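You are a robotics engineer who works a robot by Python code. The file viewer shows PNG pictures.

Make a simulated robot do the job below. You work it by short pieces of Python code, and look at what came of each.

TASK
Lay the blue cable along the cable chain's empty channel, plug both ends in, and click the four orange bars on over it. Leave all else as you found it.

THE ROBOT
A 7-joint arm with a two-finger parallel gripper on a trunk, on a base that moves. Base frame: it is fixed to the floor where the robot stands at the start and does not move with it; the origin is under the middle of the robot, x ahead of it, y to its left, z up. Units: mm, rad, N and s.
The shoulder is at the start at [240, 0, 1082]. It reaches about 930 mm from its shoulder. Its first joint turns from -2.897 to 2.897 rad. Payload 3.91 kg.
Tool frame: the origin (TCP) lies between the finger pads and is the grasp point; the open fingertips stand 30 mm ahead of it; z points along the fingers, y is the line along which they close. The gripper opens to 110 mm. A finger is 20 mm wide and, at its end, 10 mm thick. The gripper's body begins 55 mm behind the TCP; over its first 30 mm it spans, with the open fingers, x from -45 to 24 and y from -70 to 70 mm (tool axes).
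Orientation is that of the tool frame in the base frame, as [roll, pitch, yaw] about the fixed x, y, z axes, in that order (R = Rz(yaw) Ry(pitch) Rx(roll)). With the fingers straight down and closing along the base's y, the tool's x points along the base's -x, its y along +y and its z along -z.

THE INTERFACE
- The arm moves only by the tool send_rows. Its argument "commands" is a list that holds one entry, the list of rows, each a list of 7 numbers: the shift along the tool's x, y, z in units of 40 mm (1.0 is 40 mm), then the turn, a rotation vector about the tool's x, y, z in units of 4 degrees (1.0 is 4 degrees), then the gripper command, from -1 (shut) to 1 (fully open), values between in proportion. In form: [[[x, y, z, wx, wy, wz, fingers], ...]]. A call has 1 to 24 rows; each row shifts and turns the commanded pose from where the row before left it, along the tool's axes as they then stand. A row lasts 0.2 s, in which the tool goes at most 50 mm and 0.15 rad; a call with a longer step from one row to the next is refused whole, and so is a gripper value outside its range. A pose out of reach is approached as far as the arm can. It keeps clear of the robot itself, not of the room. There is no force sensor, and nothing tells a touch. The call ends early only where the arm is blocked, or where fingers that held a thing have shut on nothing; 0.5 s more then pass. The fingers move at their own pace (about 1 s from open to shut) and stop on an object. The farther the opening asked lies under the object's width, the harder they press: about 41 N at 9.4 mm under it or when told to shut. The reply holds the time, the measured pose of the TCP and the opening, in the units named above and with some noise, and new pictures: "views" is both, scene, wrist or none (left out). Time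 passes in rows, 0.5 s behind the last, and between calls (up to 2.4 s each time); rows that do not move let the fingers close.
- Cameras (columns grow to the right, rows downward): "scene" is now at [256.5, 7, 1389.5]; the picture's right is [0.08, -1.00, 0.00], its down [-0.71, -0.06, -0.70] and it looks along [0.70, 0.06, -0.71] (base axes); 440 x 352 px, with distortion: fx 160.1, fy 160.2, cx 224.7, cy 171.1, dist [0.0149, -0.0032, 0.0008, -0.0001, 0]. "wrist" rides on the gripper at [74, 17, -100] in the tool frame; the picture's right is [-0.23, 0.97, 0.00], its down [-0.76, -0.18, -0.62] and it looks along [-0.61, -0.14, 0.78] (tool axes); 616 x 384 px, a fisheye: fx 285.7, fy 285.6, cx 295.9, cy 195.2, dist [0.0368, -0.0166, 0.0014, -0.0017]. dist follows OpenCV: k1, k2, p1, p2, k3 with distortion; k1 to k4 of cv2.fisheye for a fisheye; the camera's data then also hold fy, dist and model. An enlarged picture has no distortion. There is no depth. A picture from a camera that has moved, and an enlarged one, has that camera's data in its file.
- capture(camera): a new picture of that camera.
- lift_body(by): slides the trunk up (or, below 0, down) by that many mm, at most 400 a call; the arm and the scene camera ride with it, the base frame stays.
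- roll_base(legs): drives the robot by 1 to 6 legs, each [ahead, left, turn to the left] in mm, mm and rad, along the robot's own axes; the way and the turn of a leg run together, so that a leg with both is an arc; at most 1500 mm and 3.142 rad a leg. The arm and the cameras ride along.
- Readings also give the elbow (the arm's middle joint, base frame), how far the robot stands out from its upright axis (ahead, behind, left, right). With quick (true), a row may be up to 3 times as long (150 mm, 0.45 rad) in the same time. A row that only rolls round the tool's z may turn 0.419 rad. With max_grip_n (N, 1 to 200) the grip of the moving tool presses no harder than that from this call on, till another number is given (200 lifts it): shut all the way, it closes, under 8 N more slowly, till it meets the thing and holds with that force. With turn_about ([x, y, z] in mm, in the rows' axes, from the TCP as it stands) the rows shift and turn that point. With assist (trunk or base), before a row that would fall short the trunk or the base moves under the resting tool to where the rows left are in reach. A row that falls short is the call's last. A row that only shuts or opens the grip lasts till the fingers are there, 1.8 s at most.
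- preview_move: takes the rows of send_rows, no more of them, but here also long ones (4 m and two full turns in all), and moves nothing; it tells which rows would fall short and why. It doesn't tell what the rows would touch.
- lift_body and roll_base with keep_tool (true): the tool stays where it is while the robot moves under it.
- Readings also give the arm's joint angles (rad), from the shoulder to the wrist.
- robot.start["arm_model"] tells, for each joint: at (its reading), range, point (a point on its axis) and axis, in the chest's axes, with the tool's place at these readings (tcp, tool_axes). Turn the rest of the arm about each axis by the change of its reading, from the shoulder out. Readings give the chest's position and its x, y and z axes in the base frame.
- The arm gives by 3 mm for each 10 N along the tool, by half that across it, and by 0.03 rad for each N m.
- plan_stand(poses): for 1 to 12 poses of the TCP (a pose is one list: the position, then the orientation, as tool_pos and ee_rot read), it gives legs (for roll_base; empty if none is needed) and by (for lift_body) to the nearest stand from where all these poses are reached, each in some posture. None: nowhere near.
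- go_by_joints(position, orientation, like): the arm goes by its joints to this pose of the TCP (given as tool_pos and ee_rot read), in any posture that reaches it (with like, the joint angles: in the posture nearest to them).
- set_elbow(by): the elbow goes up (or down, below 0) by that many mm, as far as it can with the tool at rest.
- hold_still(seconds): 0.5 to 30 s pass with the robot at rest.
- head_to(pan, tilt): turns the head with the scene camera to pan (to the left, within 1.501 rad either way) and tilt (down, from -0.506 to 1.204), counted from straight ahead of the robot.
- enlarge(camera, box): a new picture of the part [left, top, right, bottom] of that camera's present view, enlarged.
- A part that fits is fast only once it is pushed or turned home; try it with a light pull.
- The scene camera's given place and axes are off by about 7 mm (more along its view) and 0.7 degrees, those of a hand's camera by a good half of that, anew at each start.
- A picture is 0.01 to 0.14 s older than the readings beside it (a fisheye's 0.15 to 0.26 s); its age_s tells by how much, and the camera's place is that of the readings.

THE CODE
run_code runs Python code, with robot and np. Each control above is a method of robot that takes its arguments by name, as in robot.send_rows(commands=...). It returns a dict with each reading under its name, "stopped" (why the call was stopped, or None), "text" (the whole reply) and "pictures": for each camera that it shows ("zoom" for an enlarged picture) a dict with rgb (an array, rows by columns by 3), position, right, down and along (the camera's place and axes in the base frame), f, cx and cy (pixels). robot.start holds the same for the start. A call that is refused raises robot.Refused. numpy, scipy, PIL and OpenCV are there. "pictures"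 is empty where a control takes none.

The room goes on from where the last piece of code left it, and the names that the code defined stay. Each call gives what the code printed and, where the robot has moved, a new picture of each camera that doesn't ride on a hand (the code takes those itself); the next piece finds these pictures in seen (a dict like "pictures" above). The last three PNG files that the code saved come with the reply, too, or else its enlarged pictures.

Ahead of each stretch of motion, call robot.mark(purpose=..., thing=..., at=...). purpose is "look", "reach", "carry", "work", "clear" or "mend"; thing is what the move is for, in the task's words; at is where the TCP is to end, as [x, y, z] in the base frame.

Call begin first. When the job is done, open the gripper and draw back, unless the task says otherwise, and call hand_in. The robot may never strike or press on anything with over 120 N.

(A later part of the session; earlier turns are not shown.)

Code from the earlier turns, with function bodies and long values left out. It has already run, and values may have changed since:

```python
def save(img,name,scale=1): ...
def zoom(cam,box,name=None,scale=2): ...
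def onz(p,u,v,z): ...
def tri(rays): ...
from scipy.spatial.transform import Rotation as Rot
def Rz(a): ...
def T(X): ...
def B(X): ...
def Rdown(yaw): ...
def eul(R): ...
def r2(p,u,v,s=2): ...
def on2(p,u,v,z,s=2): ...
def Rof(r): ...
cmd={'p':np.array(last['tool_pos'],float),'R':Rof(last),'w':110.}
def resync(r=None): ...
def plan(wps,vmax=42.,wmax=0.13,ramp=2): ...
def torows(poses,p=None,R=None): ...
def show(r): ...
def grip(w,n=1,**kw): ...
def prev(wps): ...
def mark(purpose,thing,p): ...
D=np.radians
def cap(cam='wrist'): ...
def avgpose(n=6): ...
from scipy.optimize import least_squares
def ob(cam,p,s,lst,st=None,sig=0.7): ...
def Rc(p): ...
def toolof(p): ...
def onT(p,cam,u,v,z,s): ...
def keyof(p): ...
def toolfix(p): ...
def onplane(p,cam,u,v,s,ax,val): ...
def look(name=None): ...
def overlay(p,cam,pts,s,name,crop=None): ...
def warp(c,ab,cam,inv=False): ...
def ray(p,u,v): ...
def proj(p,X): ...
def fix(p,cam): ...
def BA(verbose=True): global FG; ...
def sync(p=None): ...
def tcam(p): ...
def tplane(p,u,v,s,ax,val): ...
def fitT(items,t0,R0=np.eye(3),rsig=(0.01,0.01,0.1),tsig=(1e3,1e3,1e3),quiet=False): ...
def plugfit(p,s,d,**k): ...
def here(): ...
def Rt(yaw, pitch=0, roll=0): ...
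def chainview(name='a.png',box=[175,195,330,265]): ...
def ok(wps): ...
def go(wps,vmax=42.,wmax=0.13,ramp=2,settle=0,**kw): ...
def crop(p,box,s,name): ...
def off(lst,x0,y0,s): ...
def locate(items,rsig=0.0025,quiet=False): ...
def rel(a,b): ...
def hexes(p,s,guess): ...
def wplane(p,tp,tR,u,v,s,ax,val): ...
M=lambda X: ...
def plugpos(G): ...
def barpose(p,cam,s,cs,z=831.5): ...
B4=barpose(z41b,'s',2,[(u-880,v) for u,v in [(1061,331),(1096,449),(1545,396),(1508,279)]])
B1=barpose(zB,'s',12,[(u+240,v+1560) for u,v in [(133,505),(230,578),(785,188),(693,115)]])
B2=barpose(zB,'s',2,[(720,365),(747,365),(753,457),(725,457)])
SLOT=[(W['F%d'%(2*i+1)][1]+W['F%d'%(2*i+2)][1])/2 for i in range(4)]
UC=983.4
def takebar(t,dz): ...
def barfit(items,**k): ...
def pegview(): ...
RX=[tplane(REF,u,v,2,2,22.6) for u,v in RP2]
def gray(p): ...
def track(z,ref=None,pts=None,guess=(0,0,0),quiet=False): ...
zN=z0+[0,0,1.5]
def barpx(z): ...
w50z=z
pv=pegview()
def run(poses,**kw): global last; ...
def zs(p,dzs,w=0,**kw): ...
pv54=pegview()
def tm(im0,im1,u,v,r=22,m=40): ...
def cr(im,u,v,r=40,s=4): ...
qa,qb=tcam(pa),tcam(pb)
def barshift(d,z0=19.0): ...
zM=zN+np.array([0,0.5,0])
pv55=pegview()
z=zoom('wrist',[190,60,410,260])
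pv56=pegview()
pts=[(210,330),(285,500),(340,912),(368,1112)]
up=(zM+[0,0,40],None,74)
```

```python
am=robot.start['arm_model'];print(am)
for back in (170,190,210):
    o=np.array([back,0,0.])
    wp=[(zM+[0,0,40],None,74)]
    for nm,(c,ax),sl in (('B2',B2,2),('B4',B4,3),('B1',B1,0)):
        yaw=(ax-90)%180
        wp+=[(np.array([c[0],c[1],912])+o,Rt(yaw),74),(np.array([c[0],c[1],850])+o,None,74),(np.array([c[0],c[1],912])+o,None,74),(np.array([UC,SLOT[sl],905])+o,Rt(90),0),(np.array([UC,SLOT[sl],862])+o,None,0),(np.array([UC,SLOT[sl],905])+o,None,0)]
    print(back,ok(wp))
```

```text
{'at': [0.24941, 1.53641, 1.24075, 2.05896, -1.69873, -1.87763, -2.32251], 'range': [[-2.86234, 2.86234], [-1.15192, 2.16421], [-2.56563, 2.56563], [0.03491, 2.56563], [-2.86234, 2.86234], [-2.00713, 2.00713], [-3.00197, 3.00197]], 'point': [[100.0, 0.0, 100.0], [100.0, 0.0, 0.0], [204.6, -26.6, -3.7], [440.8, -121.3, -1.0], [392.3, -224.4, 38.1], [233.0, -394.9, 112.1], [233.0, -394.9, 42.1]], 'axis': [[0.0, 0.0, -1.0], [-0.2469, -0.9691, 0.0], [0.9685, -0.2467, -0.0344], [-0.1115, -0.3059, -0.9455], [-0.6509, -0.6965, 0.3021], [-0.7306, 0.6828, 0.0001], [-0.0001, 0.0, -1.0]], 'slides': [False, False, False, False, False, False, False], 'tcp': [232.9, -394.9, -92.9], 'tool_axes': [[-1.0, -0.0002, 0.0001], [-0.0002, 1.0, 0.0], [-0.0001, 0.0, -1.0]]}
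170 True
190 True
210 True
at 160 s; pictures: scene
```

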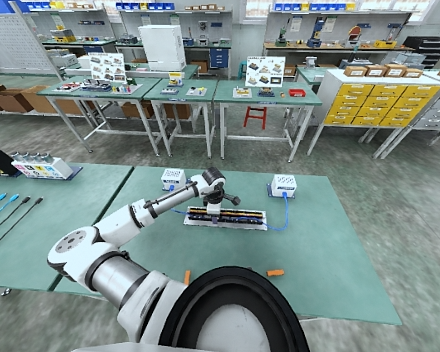

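```python
p=zM+[0,0,42]
mark('clear','orange bar',p)
go([(p,None,74)],vmax=20,ramp=1)
w58z=zoom('wrist',[220,60,380,200],'w58z.png',2)
c,ax=B2
mark('reach','orange bar',[c[0],c[1],878])
r=robot.roll_base(legs=[[-190,0,0]]);last=r;print(r['text']);resync();show(r)
s=zoom('scene',[130,130,330,290],'s58.png',3)
```

```text
t 161.3 pos [982.2 -90.6 914.8] err [-1.  -0.   0.8] angerr [-0.06, -0.09, -0.07] w 72.9 stopped None q [-1.335, 1.417, 1.641, 2.251, -1.408, -1.611, -2.496] elbow [ 736.2  175.  1111.8]
clock: 163.1
tool_pos: [803.1, -22.4, 913.9]
ee_rot: [-3.14, -0.004, -1.487]
width: 72.9
joint angles: [-1.335, 1.417, 1.641, 2.251, -1.408, -1.611, -2.494]
elbow: [537.0, 221.3, 1109.7]
trunk travel left (down, up): [-683.0, -1.0]
robot x, y, heading: [205.3, -145.5, 0.077]
stands out: [659.0, 340.0, 408.0, 340.0]
chest position: [346.7, -132.7, 1167.2]
chest axes: [[0.9969, 0.0784, 0.0004], [-0.0784, 0.9969, 0.0001], [-0.0004, -0.0001, 1.0]]
head pan, tilt: [0.08, 0.791]
t 163.1 pos [798.7 -87.3 913.9] err [0. 0. 0.] angerr [0.0, 0.0, 0.0] w 72.9 stopped None q [-1.335, 1.417, 1.641, 2.251, -1.408, -1.611, -2.494] elbow [ 553.1  177.1 1109.7]
at 163 s; pictures: scene, w58z.png, s58.png
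```

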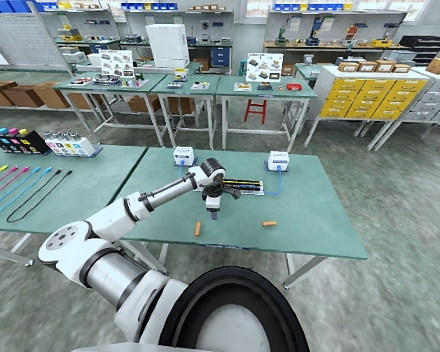

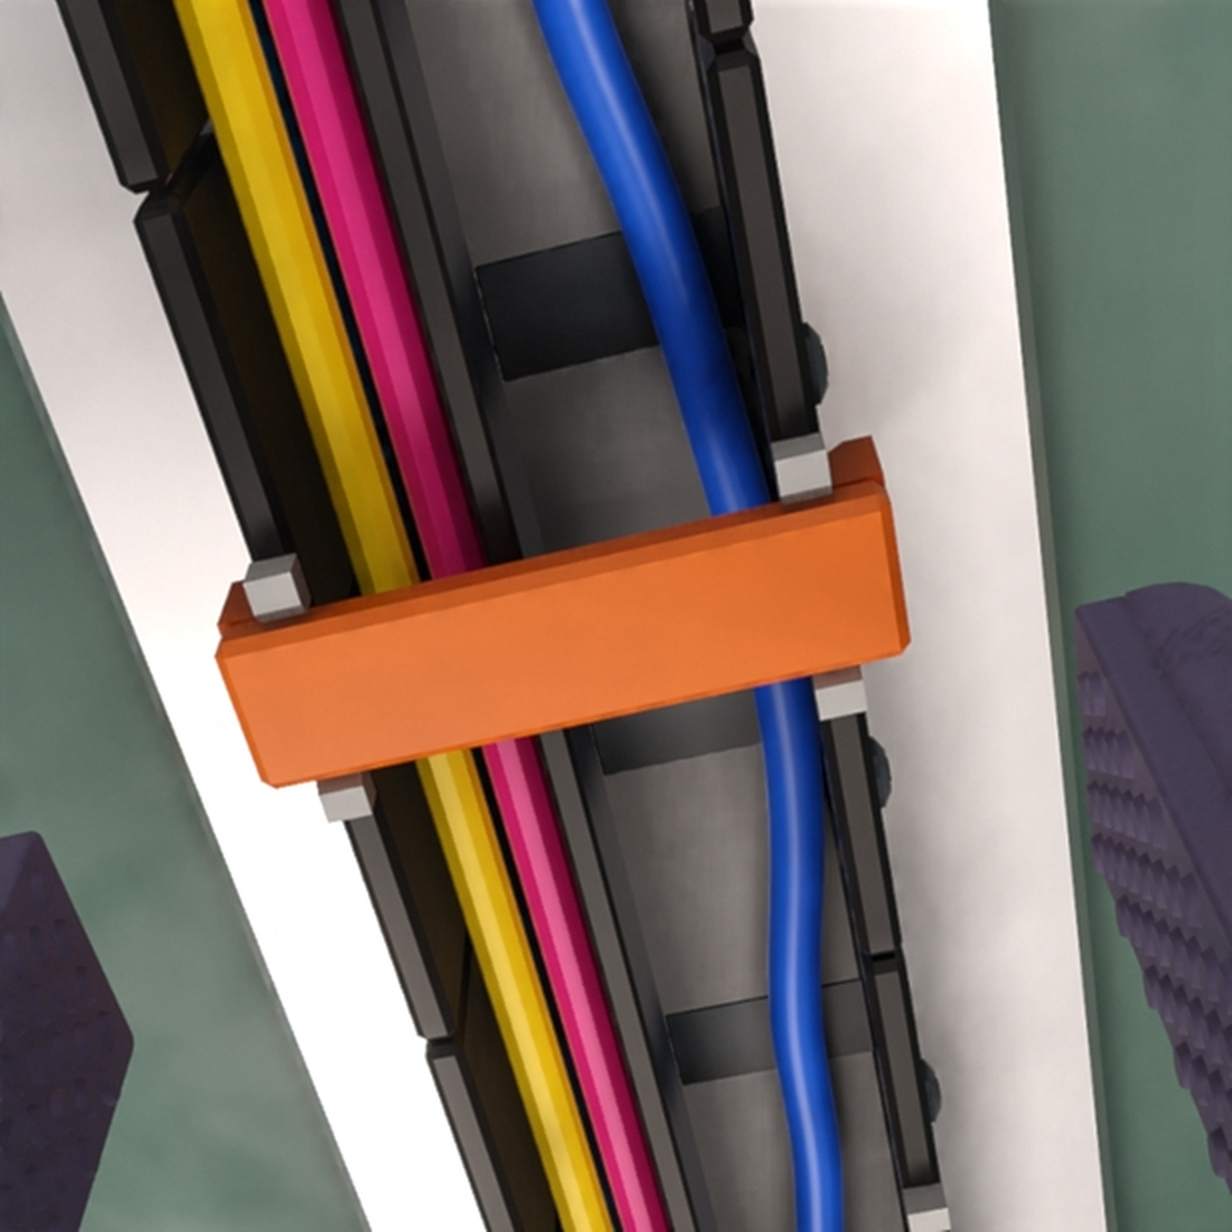

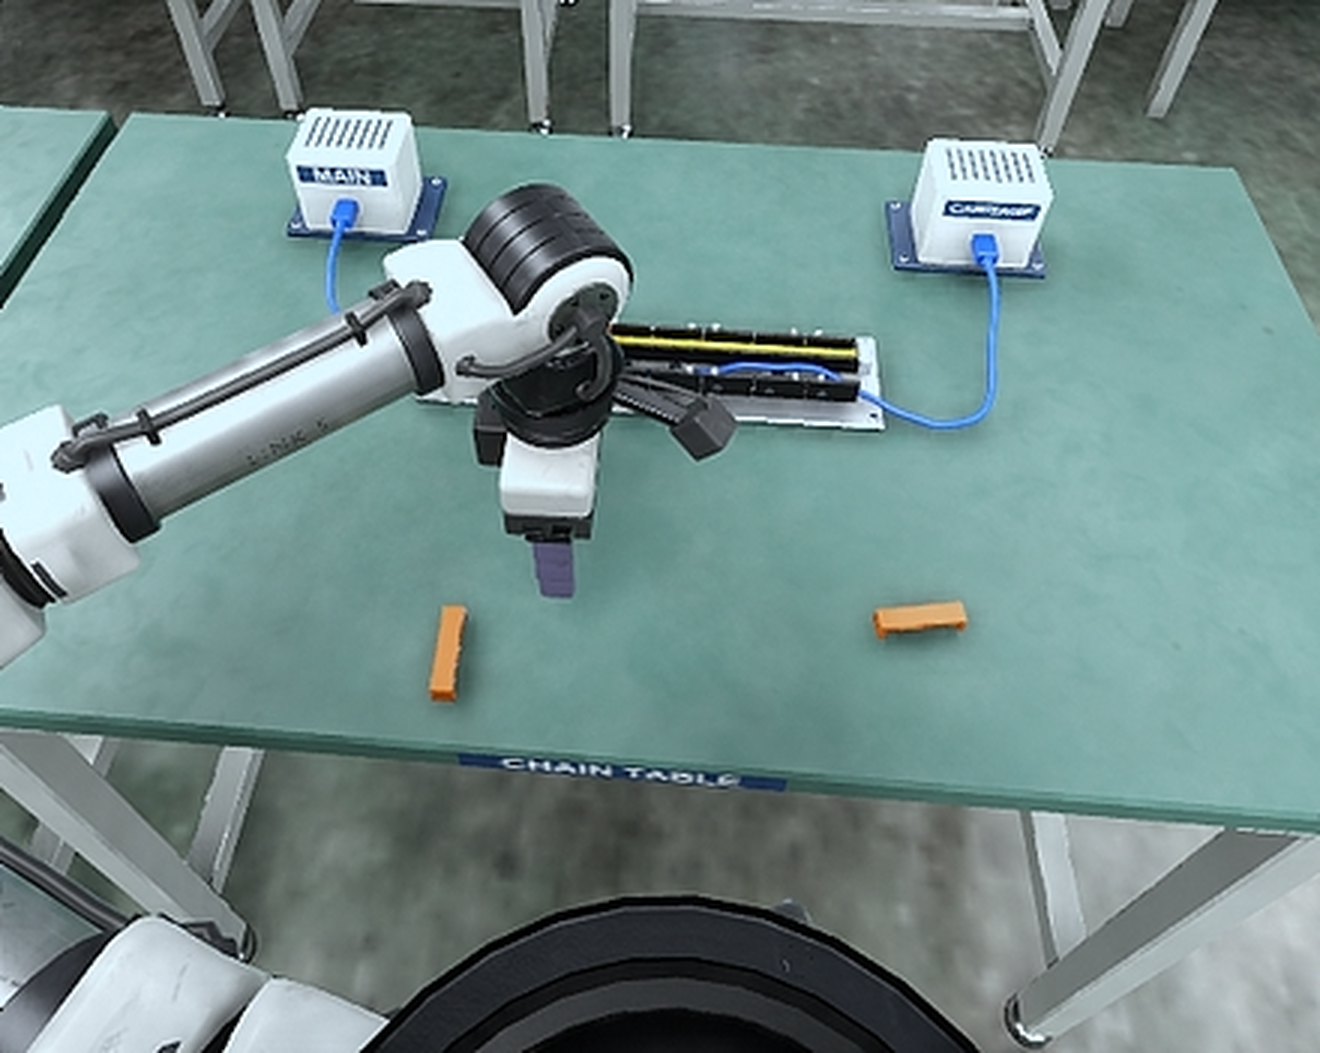

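```python
c,ax=B2; yaw=(ax-90)%180
h=np.array([c[0],c[1],878.])
wp=[(h,Rt(yaw),74)]
assert ok(wp+[(h-[0,0,28],None,74)])
mark('reach','orange bar',h-[0,0,27])
go(wp,settle=4)
w59z=zoom('wrist',[190,70,400,220],'w59z.png',2)
```

```text
t 164.9 pos [738.1 -19.6 881.2] err [-1.1 -1.8  3.2] angerr [0.29, -0.14, 0.24] w 72.9 stopped None q [-1.63, 1.407, 1.768, 2.344, -1.312, -1.546, -2.347] elbow [ 448.2  194.1 1103.4]
at 165 s; pictures: scene, w59z.png
```

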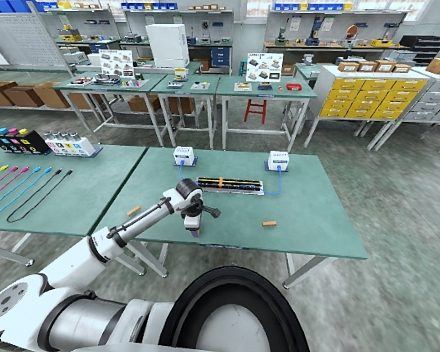

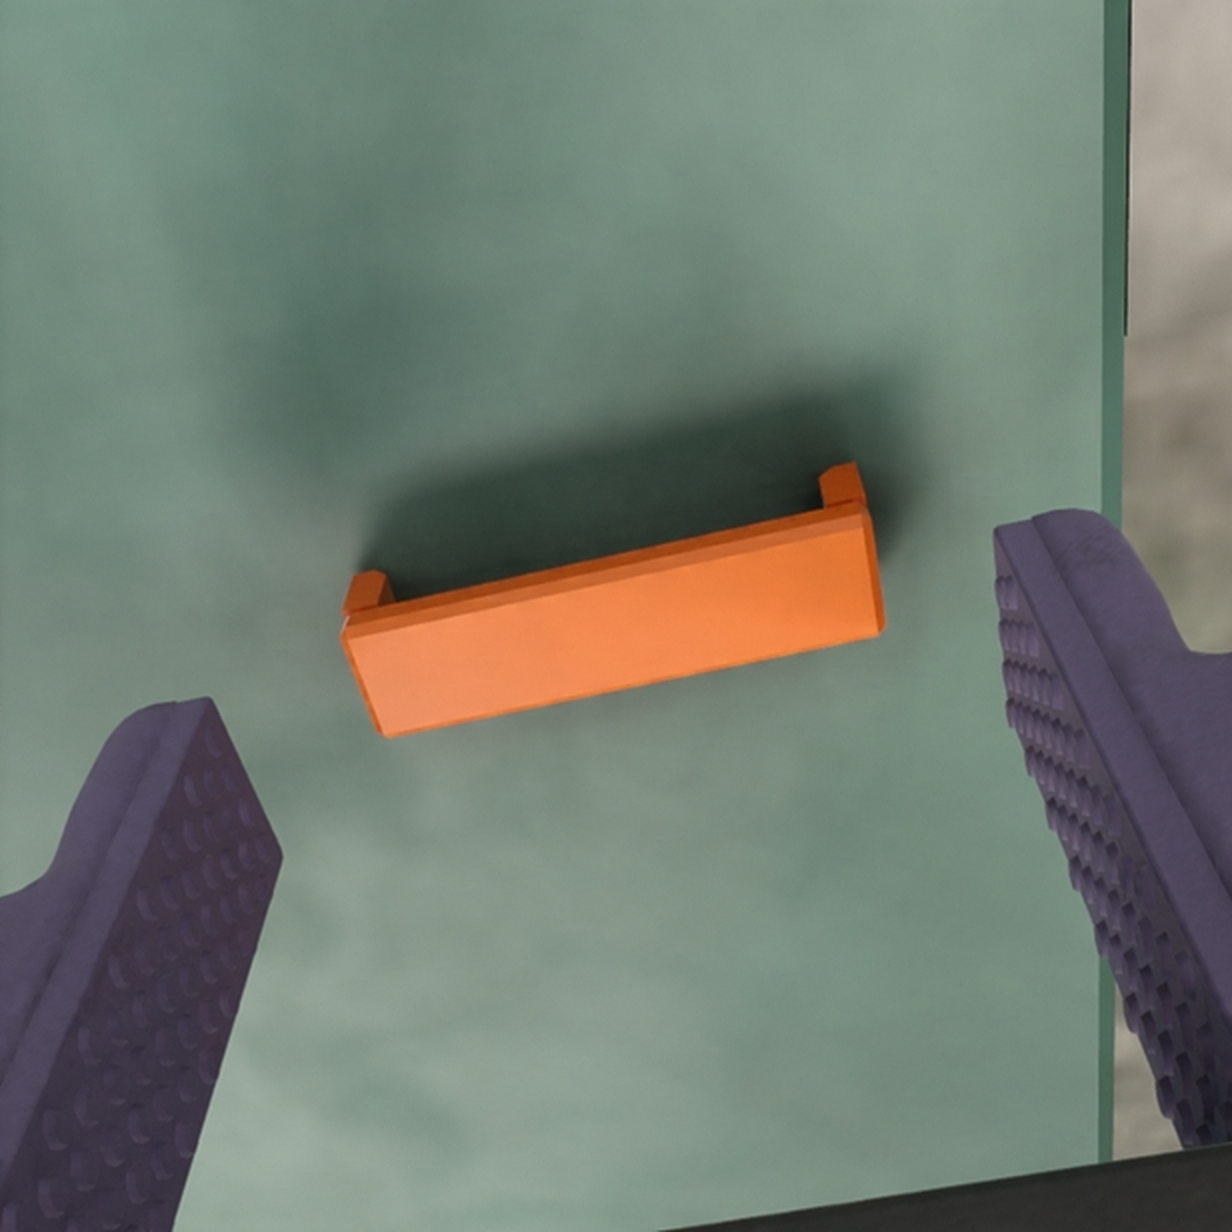

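```python
cs=dict(nl=(347,640),nr=(861,527),fr=(878,634),fl=(386,735))
t,R=barfit([(w59z,2,cs)])
for zz_ in (47,48.8,50):
    P={k:tplane(w59z,*v,2,2,zz_) for k,v in cs.items()}
    d=(P['nr']+P['fr']-P['nl']-P['fl'])/2
    print(zz_,np.mean(list(P.values()),0),np.linalg.norm(d),np.degrees(np.arctan2(-d[0],d[1])))
print(T(toolof(w59z)[0]))
# reference: first bar seated, seen from a like height
print(barfit([(w58z,2,dict(nl=(226,661),nr=(882,510),fr=(902,651),fl=(273,783)))]), T(toolof(w58z)[0]))
```

```text
fit t [-2.7, -0.61, 48.54] rot deg [-0.13, 0.09, -0.24] sd [0.3 0.1 0.6] [0.5 0.6 0.4] res [ 0.4 -0.4  0.2 -0.1 -0.4 -0.  -0.3  0.6]
47 [-1.9 -0.4 47. ] 54.411801918923274 -0.1176742787396539
48.8 [-2.8 -0.6 48.8] 55.09375317405389 -0.11767427873966405
50 [-3.4 -0.8 50. ] 55.54838734414096 -0.11767427873965845
[740.8 -20.  880.3]
fit t [0.89, -0.32, 58.98] rot deg [-0.02, 0.3, -0.17] sd [0.2 0.1 0.5] [0.5 0.5 0.3] res [-0.1 -1.6 -0.3  0.1  0.   0.   0.4  1.6]
(array([ 0.9, -0.3, 59. ]), array([[ 1.,  0.,  0.],
       [-0.,  1.,  0.],
       [-0., -0.,  1.]])) [982.9 -92.6 914. ]
at 165 s; pictures: none, as the robot has not moved
```

```python
print(np.round(RX,1))
g=takebar([-2.7,-0.6,48.5],D(-0.15))
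h=np.array([UC,SLOT[2]+0.8,886.])
mark('carry','orange bar',[UC,SLOT[2],872])
wp=[(g+[0,0,28],None,0),(0.6*g+0.4*h+[0,0,45],Rt(91),0),(h+[0,0,18],Rt(90),0),(h,None,0)]
assert ok(wp)
go(wp,settle=4)
w60z=zoom('wrist',[190,60,410,260],'w60z.png',2)
```

```text
[[ 42.  -22.7  22.6]
 [ 42.8  21.8  22.6]
 [-37.8 -21.9  22.6]
 [-37.5  22.1  22.6]]
grasp [739.7 -15.1 848.8]
t 166.0 pos [739.  -14.8 850.9] err [-0.7  0.2  2.1] angerr [0.29, -0.08, 0.09] w 69.7 stopped None q [-1.642, 1.37, 1.841, 2.313, -1.237, -1.513, -2.323] elbow [ 442.6  191.8 1088.3]
t 167.4 pos [739.2 -14.8 850.8] err [-0.5  0.3  2. ] angerr [0.29, -0.08, 0.09] w 55.8 stopped None q [-1.641, 1.37, 1.841, 2.311, -1.237, -1.513, -2.323] elbow [ 445.4  192.2 1087.8]
t 170.7 pos [ 980.8 -172.7  886.5] err [-2.6 -1.6  0.5] angerr [0.34, 0.32, 0.1] w 55.8 stopped None q [-0.784, 1.393, 1.59, 1.593, -1.393, -1.562, -2.389] elbow [ 709.    64.3 1104.1]
at 171 s; pictures: scene, w60z.png
```

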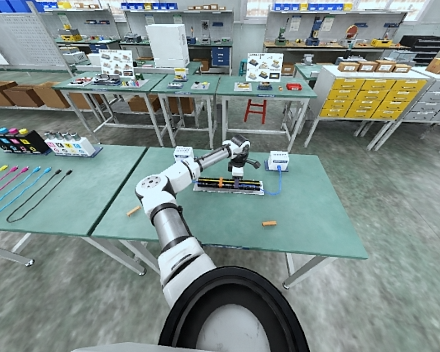

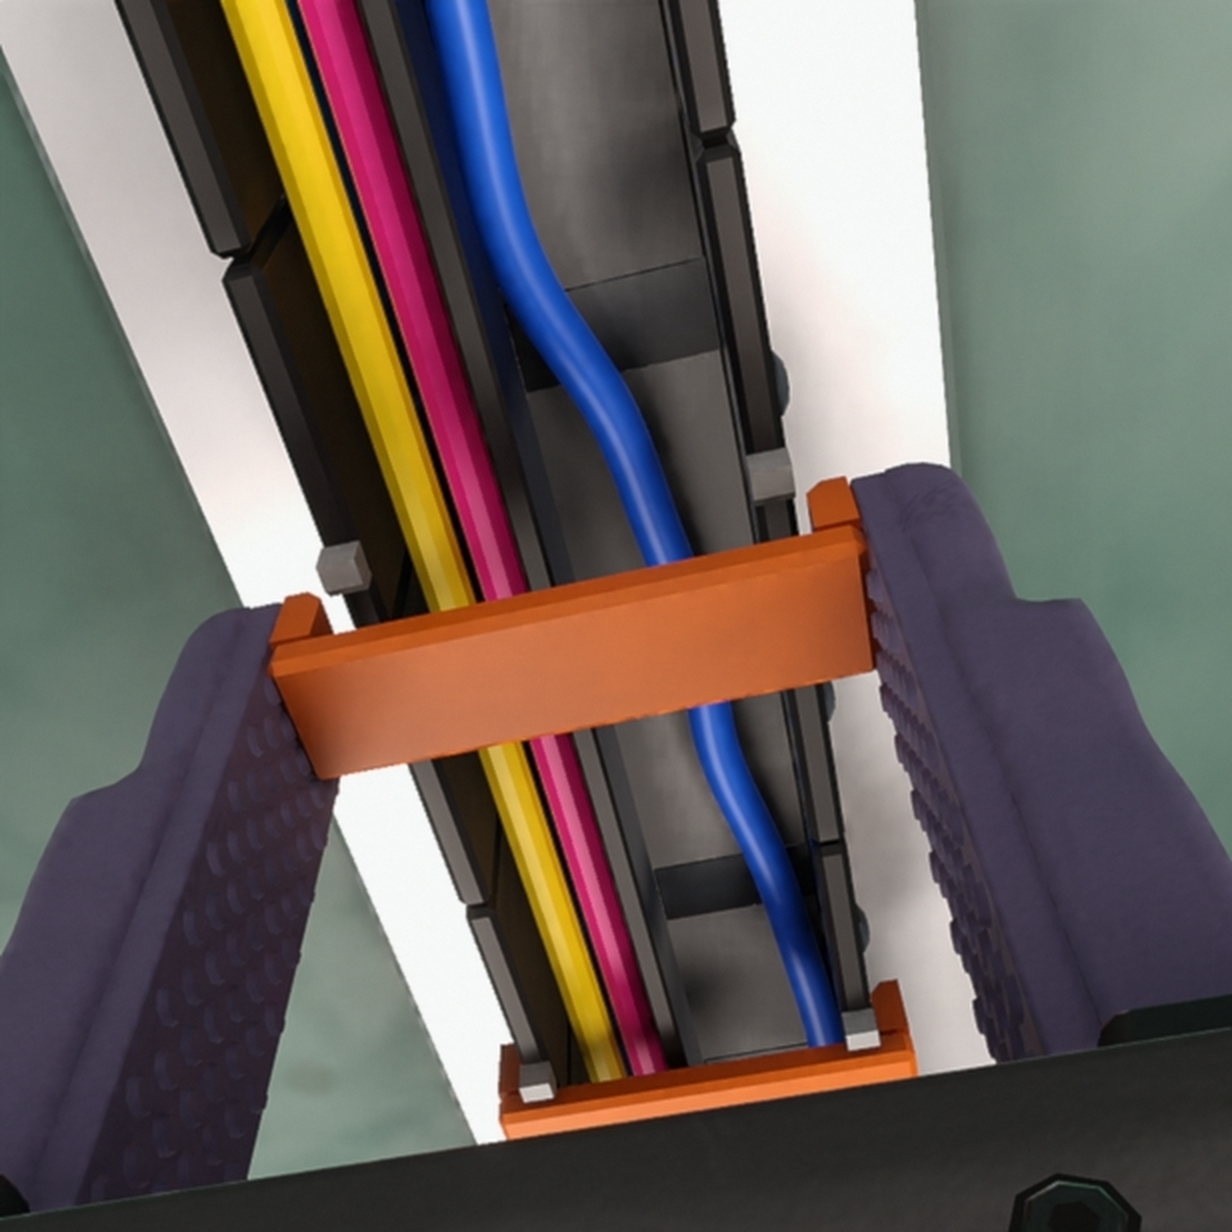

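```python
sh=track(w60z,guess=(0,0,14))
pv60=pegview()
pts=[(205,345),(280,515),(345,925),(372,1125)]
save(np.vstack([np.hstack([cr(im,*p) for p in pts]) for im in (pv,pv60)]),'cmp.png',1)
w60=cap('wrist');q=tcam(w60)
a=zoom('wrist',[272,212,312,252]);b=zoom('wrist',[325,205,365,245])
save(np.hstack([a['rgb'],b['rgb']]),'w60ab.png',1)
w60a,w60b=a,b
```

```text
shift [-2.08, -0.47, 15.9] rot [4.66, 2.06, 0.48] ncc 0.79 rms 3.2
at 171 s; pictures: cmp.png, w60ab.png
```

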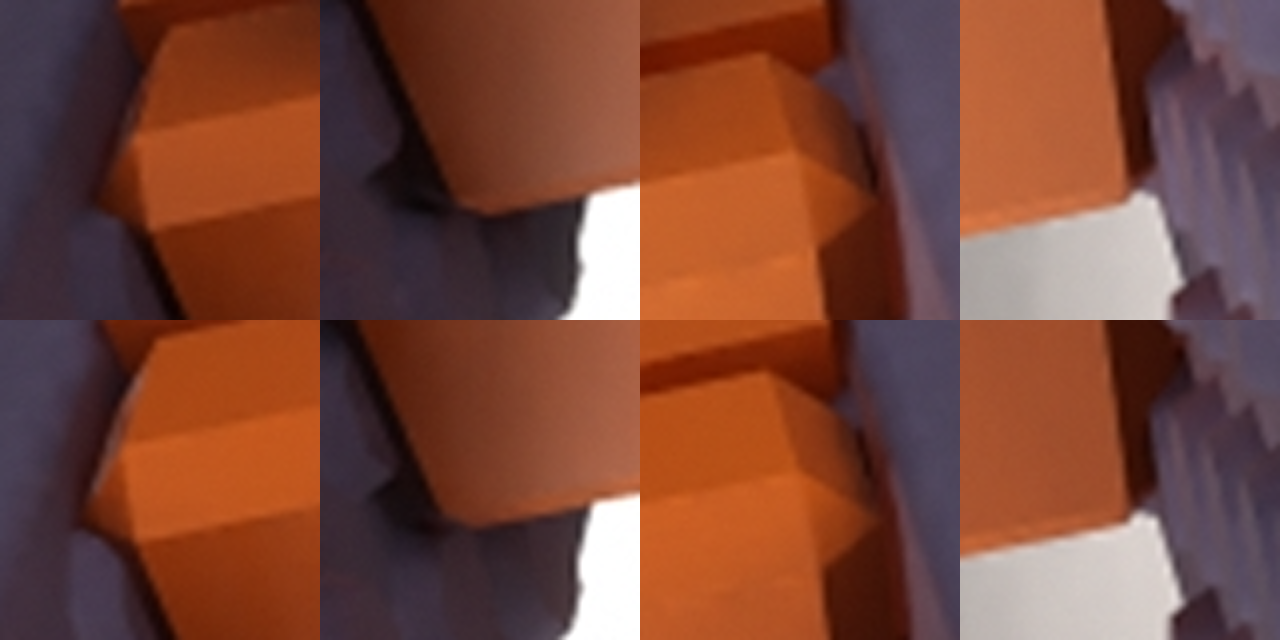

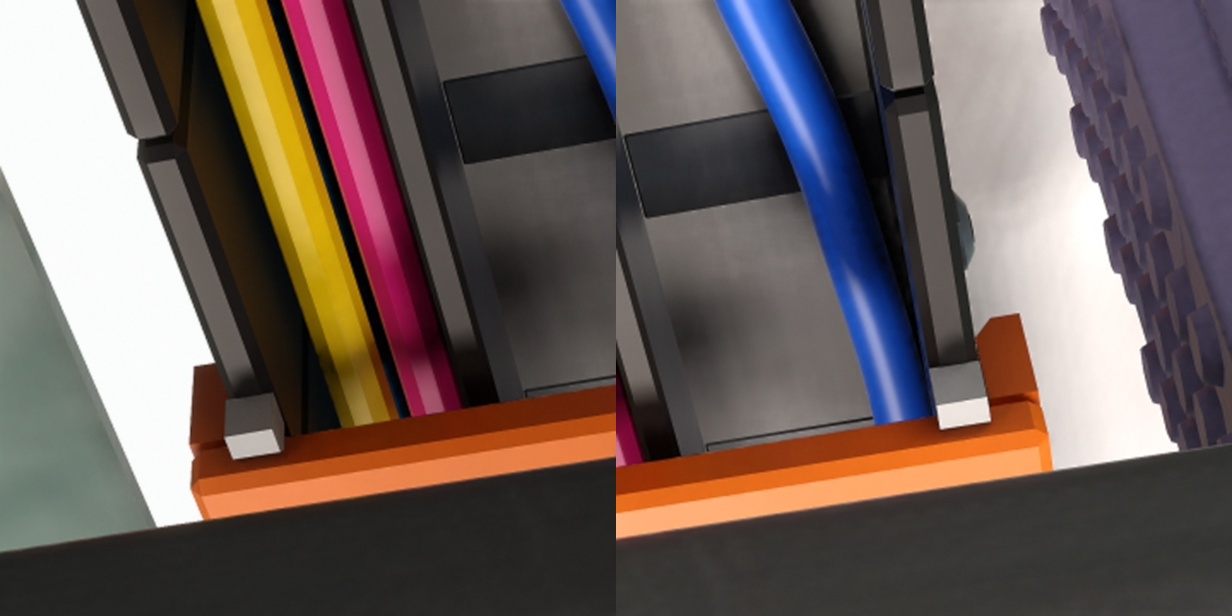

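```python
refpx=dict(nl=(205,282),nr=(728,148),fl=(460,966),fr=(850,905),pl=(320,622),pr=(788,522))
REFX={k:tplane(w50z,*v,2,2,19.0 if k[0]=='p' else 23.0) for k,v in refpx.items()}
print({k:np.round(v,1).tolist() for k,v in REFX.items()})
def manual(z,d):
    q=tcam(z)
    f=lambda y:np.r_[np.ravel([proj(q,Rot.from_rotvec(y[3:]).as_matrix()@(REFX[k]-[0,0,23])+[0,0,23]+y[:3])-(np.array(v)+.5)/2+.5 for k,v in d.items()])/0.5,y[3:]/0.006]
    s=least_squares(f,np.zeros(6),x_scale=[1,1,1,.01,.01,.01]);print('manual',np.round(s.x[:3],2).tolist(),np.round(np.degrees(s.x[3:]),2).tolist(),np.round(s.fun[:-3]*.5,1));return s.x[:3]
m=manual(w60z,dict(nl=(238,258),nr=(716,141),fl=(479,905),fr=(833,843),pl=(340,573),pr=(772,483)))
RX2=np.array([REFX[k] for k in ('nl','nr','fl','fr')])
sh=track(w60z,ref=w50z,pts=RX2,guess=m)
barshift([(-3.3,-1.5),(-2.5,-1.5),(1,-0.5),(1,-0.3)])
```

```text
{'nl': [42.3, -21.7, 23.0], 'nr': [42.7, 21.9, 23.0], 'fl': [-36.9, -23.1, 23.0], 'fr': [-37.9, 22.0, 23.0], 'pl': [12.0, -22.0, 19.0], 'pr': [12.1, 21.8, 19.0]}
manual [-2.06, -0.28, 13.08] [-0.61, 0.38, -0.28] [ 0.9  1.7 -0.6 -1.6 -3.6 -1.2  1.1  0.9  1.6  1.   0.1 -0.7]
shift [-1.94, -0.5, 13.01] rot [0.44, 0.43, 0.23] ncc 0.79 rms 0.21
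[0.33, 0.02, -0.41] [0.43, 0.64, 0.04, 1.28, -0.25, -1.19, -0.2, -0.59] [0.  0.  0.1]
at 171 s; pictures: none, as the robot has not moved
```

```python
def seat(d,rot,press=8):
    Rn=cmd['R']@Rot.from_rotvec(D(np.array(rot,float))).as_matrix()
    c=np.array([0,0,23.])
    n=T(cmd['p']+cmd['R']@(c+np.array(d,float))-Rn@c);print('seat',n)
    mark('carry','orange bar',n)
    h=d[2]
    run([(B(n+[0,0,k]),Rn,0) for k in (h-1.5,h-4,6,3)])
    mark('work','orange bar',n)
    run([(B(n+[0,0,k]),Rn,0) for k in (0,-3,-6,-press,-press,-press)])
    return n
n3=seat([-2.25,-0.5,13.4],[0.4,0.4,0.2])
w61z=zoom('wrist',[190,60,410,260]); track(w61z,ref=w50z,pts=RX2)
pv61=pegview(); save(np.hstack([pv,pv61]),'pv61.png',1)
```

```text
seat [ 983.7 -168.7  872.6]
t 171.8 pos [ 980.7 -169.4  877.8] err [-3.  -0.7  2.2] angerr [0.23, 0.14, -0.1] w 55.8 stopped None q [-0.794, 1.375, 1.599, 1.593, -1.375, -1.543, -2.37] elbow [ 707.1   67.6 1095.4]
t 173.1 pos [ 981.  -169.6  874. ] err [-2.7 -0.9  9.4] angerr [0.29, 0.14, -0.1] w 55.8 stopped None q [-0.789, 1.375, 1.611, 1.585, -1.375, -1.531, -2.37] elbow [ 708.8   65.6 1096.1]
shift [0.34, 0.02, -0.39] rot [0.11, 0.1, -0.24] ncc 0.82 rms 0.05
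at 173 s; pictures: scene, pv61.png
```

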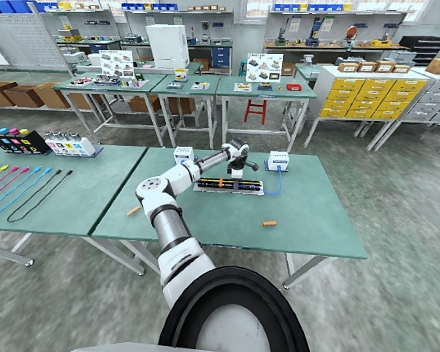

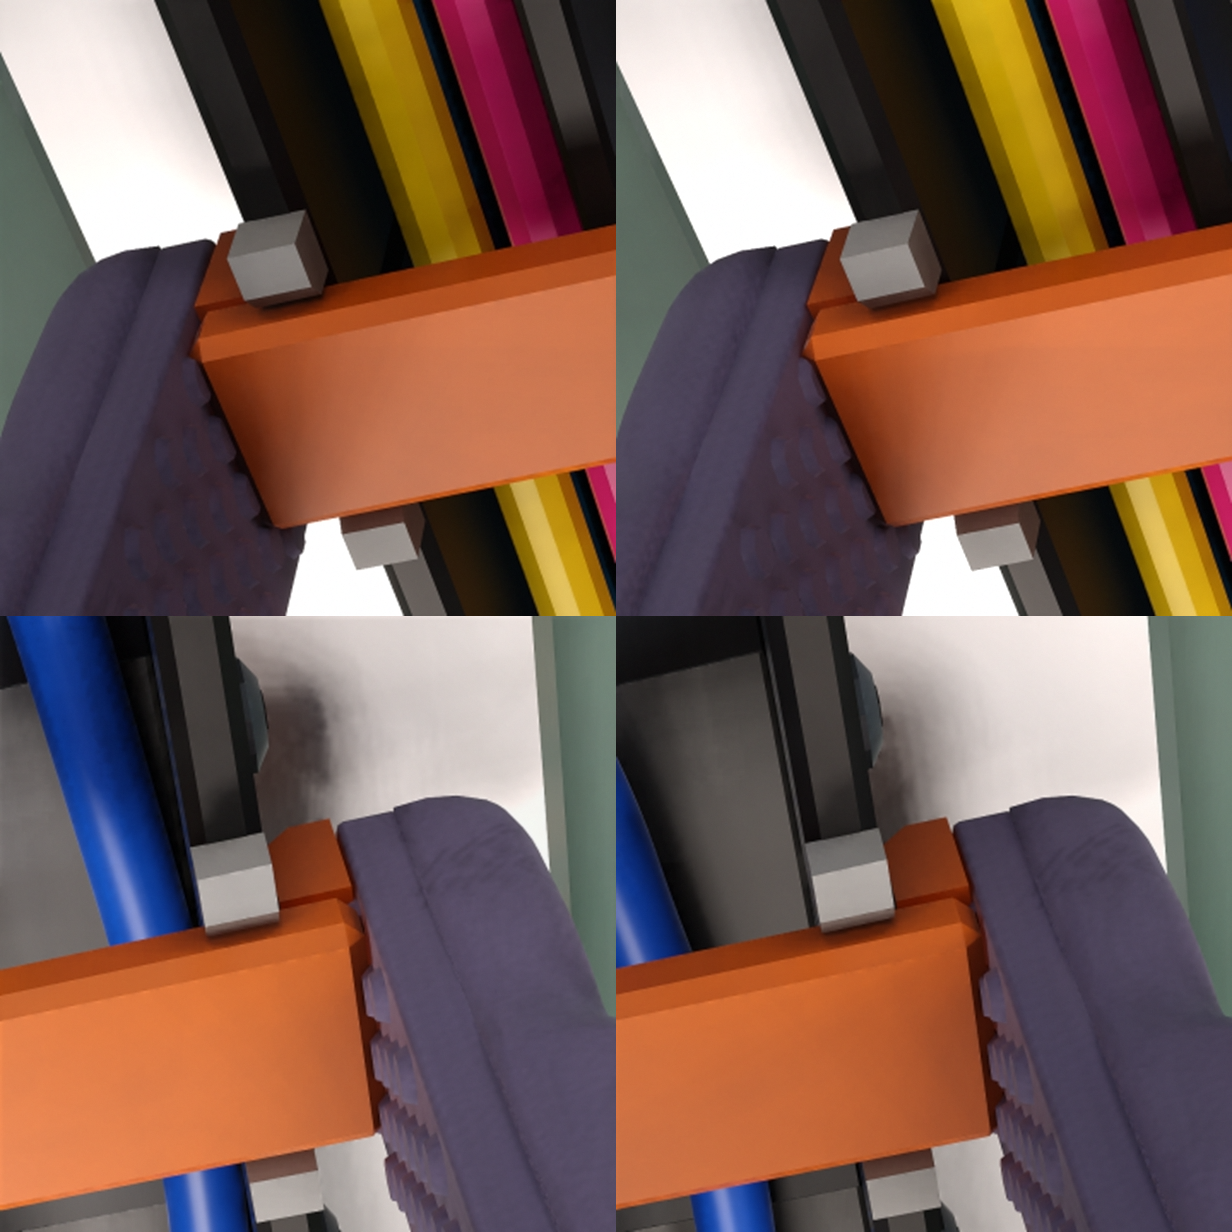

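```python
A=pv56[616:];Bm=w60b['rgb']
ptsA=[(265,225),(349,282),(329,214),(270,258)];ptsB=[(362,360),(421,392),(403,314),(370,397)]
save(np.vstack([np.hstack([cr(A,*p,r=20,s=8) for p in ptsA]),np.hstack([cr(Bm,*p,r=20,s=8) for p in ptsB])]),'cmp.png',1)
```

```text
at 173 s; pictures: cmp.png
```

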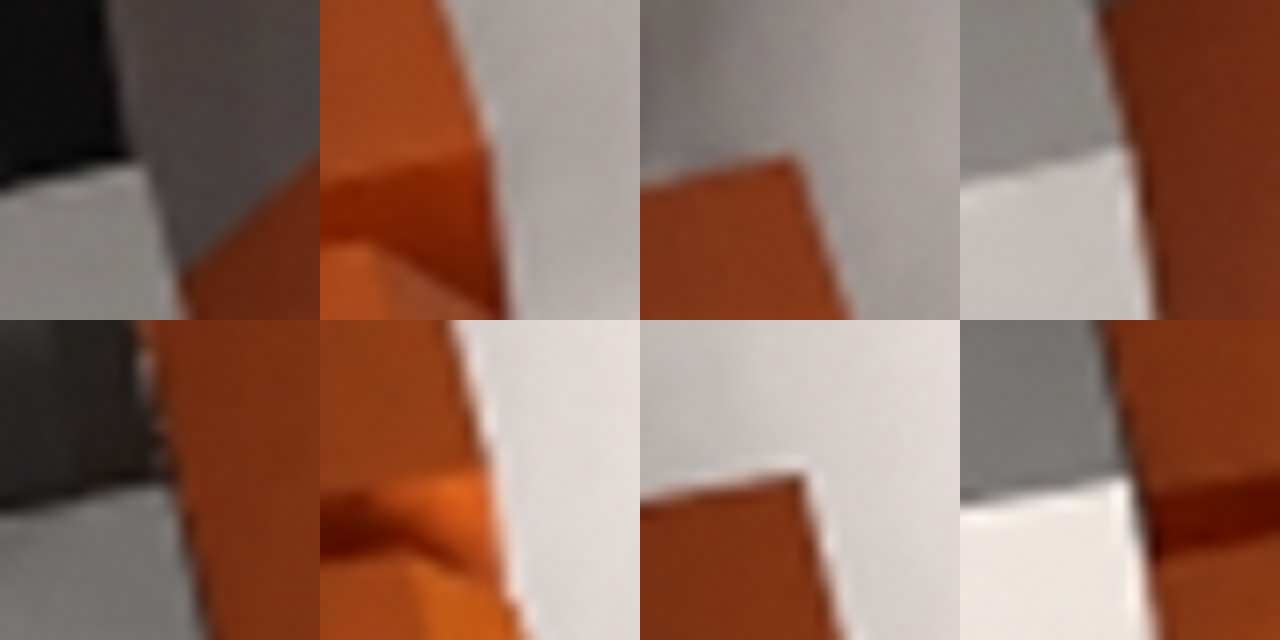

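```python
locA=[(141,161),(488-320,145),(796-640,155),(1131-960,149)];locB=[(168,482-320),(488-320,468-320),(804-640,474-320),(1130-960,479-320)]
def px(p,l): return (p[0]-20+(l[0]+.5)/8-.5,p[1]-20+(l[1]+.5)/8-.5)
RB=Rot.from_rotvec(D(np.array([0.44,0.43,0.23]))).as_matrix();c0=np.array([0,0,22.6])
for n,pA,lA,pB,lB in zip(('peg foot','leg top','leg foot','peg top'),ptsA,locA,ptsB,locB):
    oA,dA=r2(qb,*px(pA,lA),1);oA=oA-np.array([-1.08,-0.08,1.07])
    oB,dB=r2(tcam(w60b),*px(pB,lB),1);oB=RB.T@(oB-c0-np.array([-1.94,-0.5,13.01]))+c0+[80,0,0];dB=RB.T@dB
    tt=np.linalg.lstsq(np.c_[dA,-dB],oB-oA,rcond=None)[0]
    print(n,np.round(oA+tt[0]*dA,2).tolist(),np.round(oB+tt[1]*dB,2).tolist())
```

```text
peg foot [13.92, 23.89, 21.97] [13.93, 24.07, 21.96]
leg top [9.68, 28.22, 21.58] [9.68, 28.4, 21.56]
leg foot [9.53, 28.28, 30.65] [9.53, 28.5, 30.63]
peg top [14.0, 23.89, 17.86] [14.0, 24.05, 17.85]
at 173 s; pictures: none, as the robot has not moved
```

```python
def letgo(n):
    mark('clear','orange bar',n+[0,0,35])
    run([(B(n+[0,0,k]),cmd['R'],0) for k in (-4,-1.5)])
    run([(B(n+[0,0,-1.5]),cmd['R'],70)]*2)
letgo(n3)
z=zoom('wrist',[190,60,410,260]); track(z,ref=w50z,pts=RX2)
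pv62=pegview(); save(np.hstack([pv56,pv62]),'pv62.png',1)
```

```text
t 173.7 pos [ 981.1 -169.6  874. ] err [-2.6 -0.9  2.9] angerr [0.52, 0.36, -0.15] w 55.8 stopped None q [-0.791, 1.377, 1.609, 1.588, -1.375, -1.534, -2.372] elbow [ 708.8   65.6 1096.1]
t 174.7 pos [ 982.9 -170.6  873. ] err [-0.8 -1.9  1.9] angerr [-0.17, 0.2, -0.16] w 69.7 stopped None q [-0.794, 1.374, 1.606, 1.587, -1.379, -1.531, -2.367] elbow [ 708.    64.2 1096.5]
shift [0.55, 1.18, -0.35] rot [0.11, -0.2, -0.23] ncc 0.81 rms 0.07
at 175 s; pictures: scene, pv62.png
```

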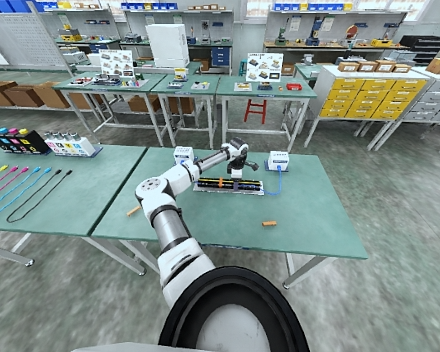

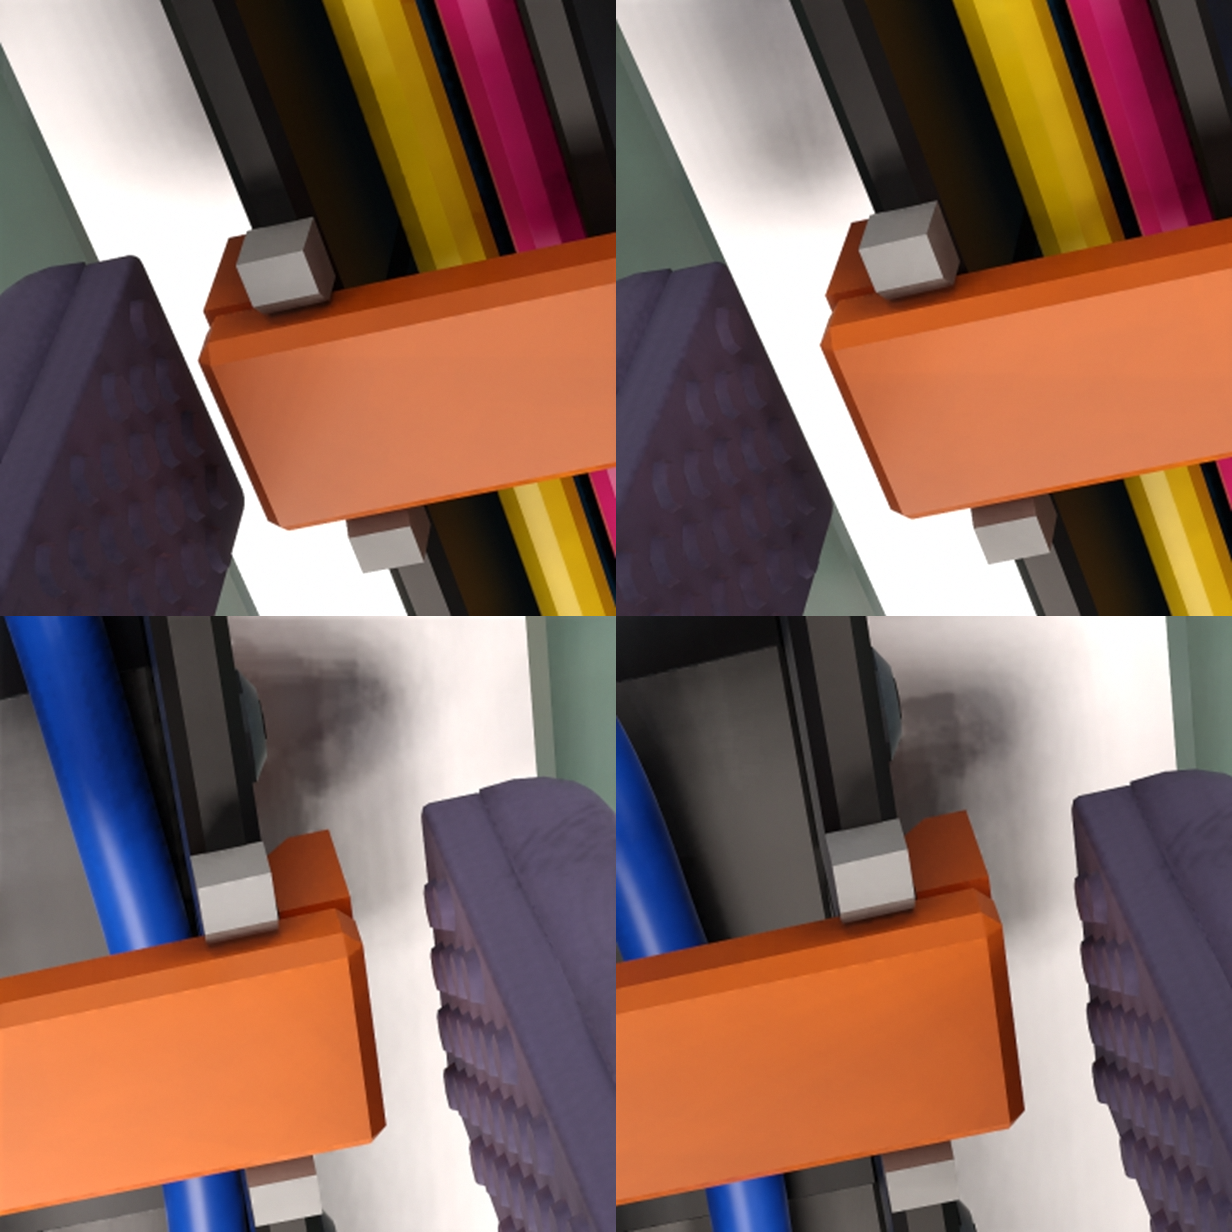

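```python
c,ax=B4; yaw=(ax-90)%180
h=np.array([c[0]+0.4,c[1]+2,878.])
up=n3+[0,0,32]
wp=[(up,None,74),(0.55*up+0.45*h+[0,0,20],Rt(0.55*90+0.45*yaw),74),(h,Rt(yaw),74)]
assert ok(wp+[(h-[0,0,29],None,74)])
ps=plan(wp)
print([np.round(T(p[0])).tolist() for p in ps])
k=next(i for i,p in enumerate(ps) if p[0][2]>=up[2]-6)
mark('reach','orange bar',h-[0,0,28])
run(ps+[ps[-1]]*4)
w63z=zoom('wrist',[190,70,400,220],'w63z.png',2)
```

```text
[[984.0, -169.0, 888.0], [984.0, -169.0, 905.0], [975.0, -175.0, 908.0], [958.0, -188.0, 911.0], [935.0, -205.0, 912.0], [912.0, -223.0, 912.0], [892.0, -238.0, 913.0], [874.0, -251.0, 911.0], [857.0, -265.0, 908.0], [839.0, -278.0, 902.0], [822.0, -291.0, 895.0], [804.0, -305.0, 887.0], [792.0, -313.0, 881.0], [786.0, -318.0, 878.0]]
t 178.4 pos [ 786.8 -319.   880.7] err [ 0.5 -1.1  2.7] angerr [0.05, -0.11, 0.1] w 73.9 stopped None q [-0.686, 1.41, 1.723, 2.182, -1.351, -1.543, -1.686] elbow [ 729.4   36.7 1103.6]
at 178 s; pictures: scene, w63z.png
```

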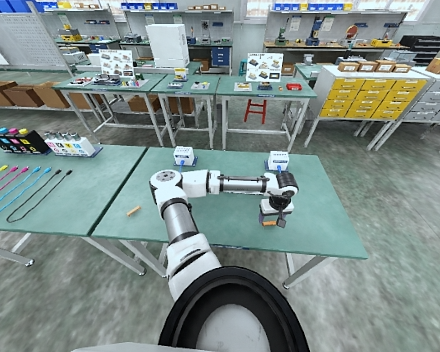

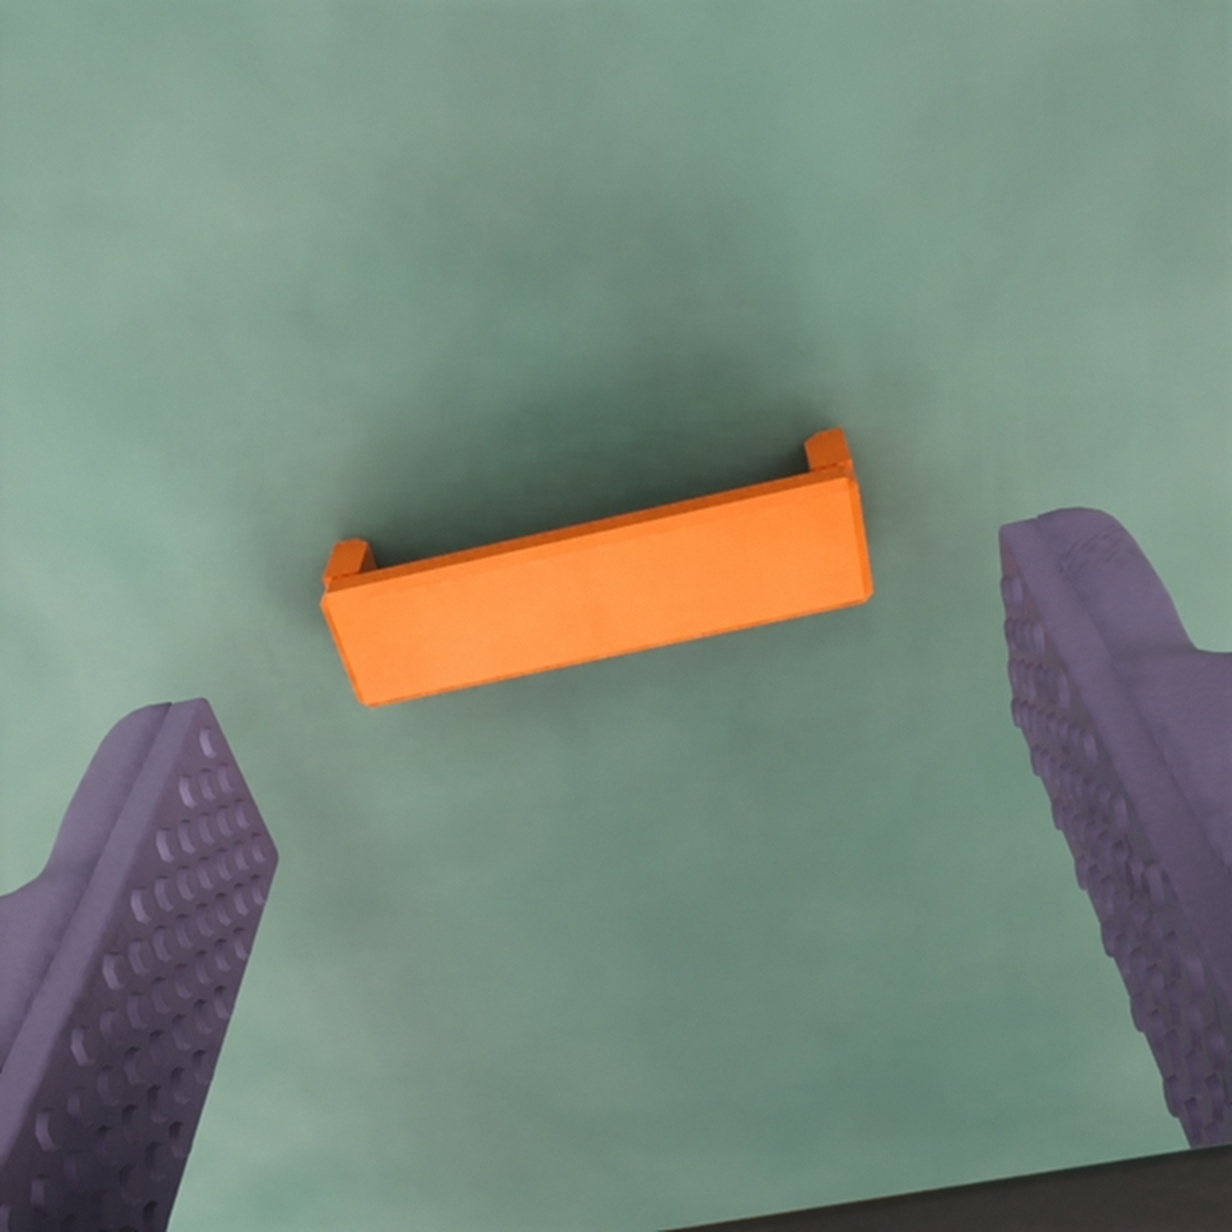

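```python
def barmeas(z,cs):
    t,R=barfit([(z,2,cs)])
    zz_=0.5*(t[2]+48.6)
    P={k:tplane(z,*v,2,2,zz_) for k,v in cs.items()}
    d=(P['nr']+P['fr']-P['nl']-P['fl'])/2
    c=np.mean(list(P.values()),0);a=np.arctan2(-d[0],d[1]);print(c,np.linalg.norm(d),np.degrees(a))
    assert abs(t[2]-48.6)<2 and np.hypot(c[0],c[1])<7 and abs(a)<0.08
    return c,a
t,a=barmeas(w63z,dict(nl=(329,607),nr=(848,490),fr=(865,598),fl=(368,703)))
g=takebar(t,a)
h=np.array([n3[0]-0.6,n3[1]-80,886.])
mark('carry','orange bar',[h[0],h[1],872.5])
wp=[(g+[0,0,28],None,0),(0.5*g+0.5*h+[0,0,42],Rt(0.45*yaw+0.55*90),0),(h+[0,0,18],Rt(90),0),(h,None,0)]
assert ok(wp)
go(wp,settle=4)
w64z=zoom('wrist',[190,60,410,260],'w64z.png',2)
pv64=pegview()
save(np.vstack([np.hstack([cr(im,*p) for p in pts]) for im in (pv,pv64)]),'cmp.png',1)
```

```text
fit t [1.25, -1.36, 49.21] rot deg [-0.02, 0.21, -0.29] sd [0.3 0.1 0.6] [0.5 0.6 0.3] res [ 0.1 -0.9 -0.  -0.5 -0.2  0.5  0.2  0.9]
[ 1.4 -1.3 48.9] 54.936908255719985 -0.24826425045460232
grasp [ 785.2 -319.4  848.4]
t 179.6 pos [ 784.  -320.3  850.7] err [-1.2 -0.9  2.3] angerr [0.05, -0.11, -0.04] w 69.9 stopped None q [-0.684, 1.382, 1.796, 2.164, -1.286, -1.496, -1.688] elbow [ 728.9   35.3 1092.3]
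t 180.8 pos [ 783.6 -320.4  850.7] err [-1.5 -0.9  2.3] angerr [0.03, 0.01, -0.15] w 56.0 stopped None q [-0.684, 1.382, 1.796, 2.164, -1.288, -1.496, -1.688] elbow [ 730.2   35.  1093.6]
t 184.5 pos [ 982.4 -249.   887.9] err [-0.8 -0.3  1.9] angerr [-0.06, -0.03, 0.05] w 56.0 stopped None q [-0.632, 1.386, 1.576, 1.566, -1.386, -1.562, -2.506] elbow [ 743.3   19.9 1100.4]
at 185 s; pictures: scene, w64z.png, cmp.png
```

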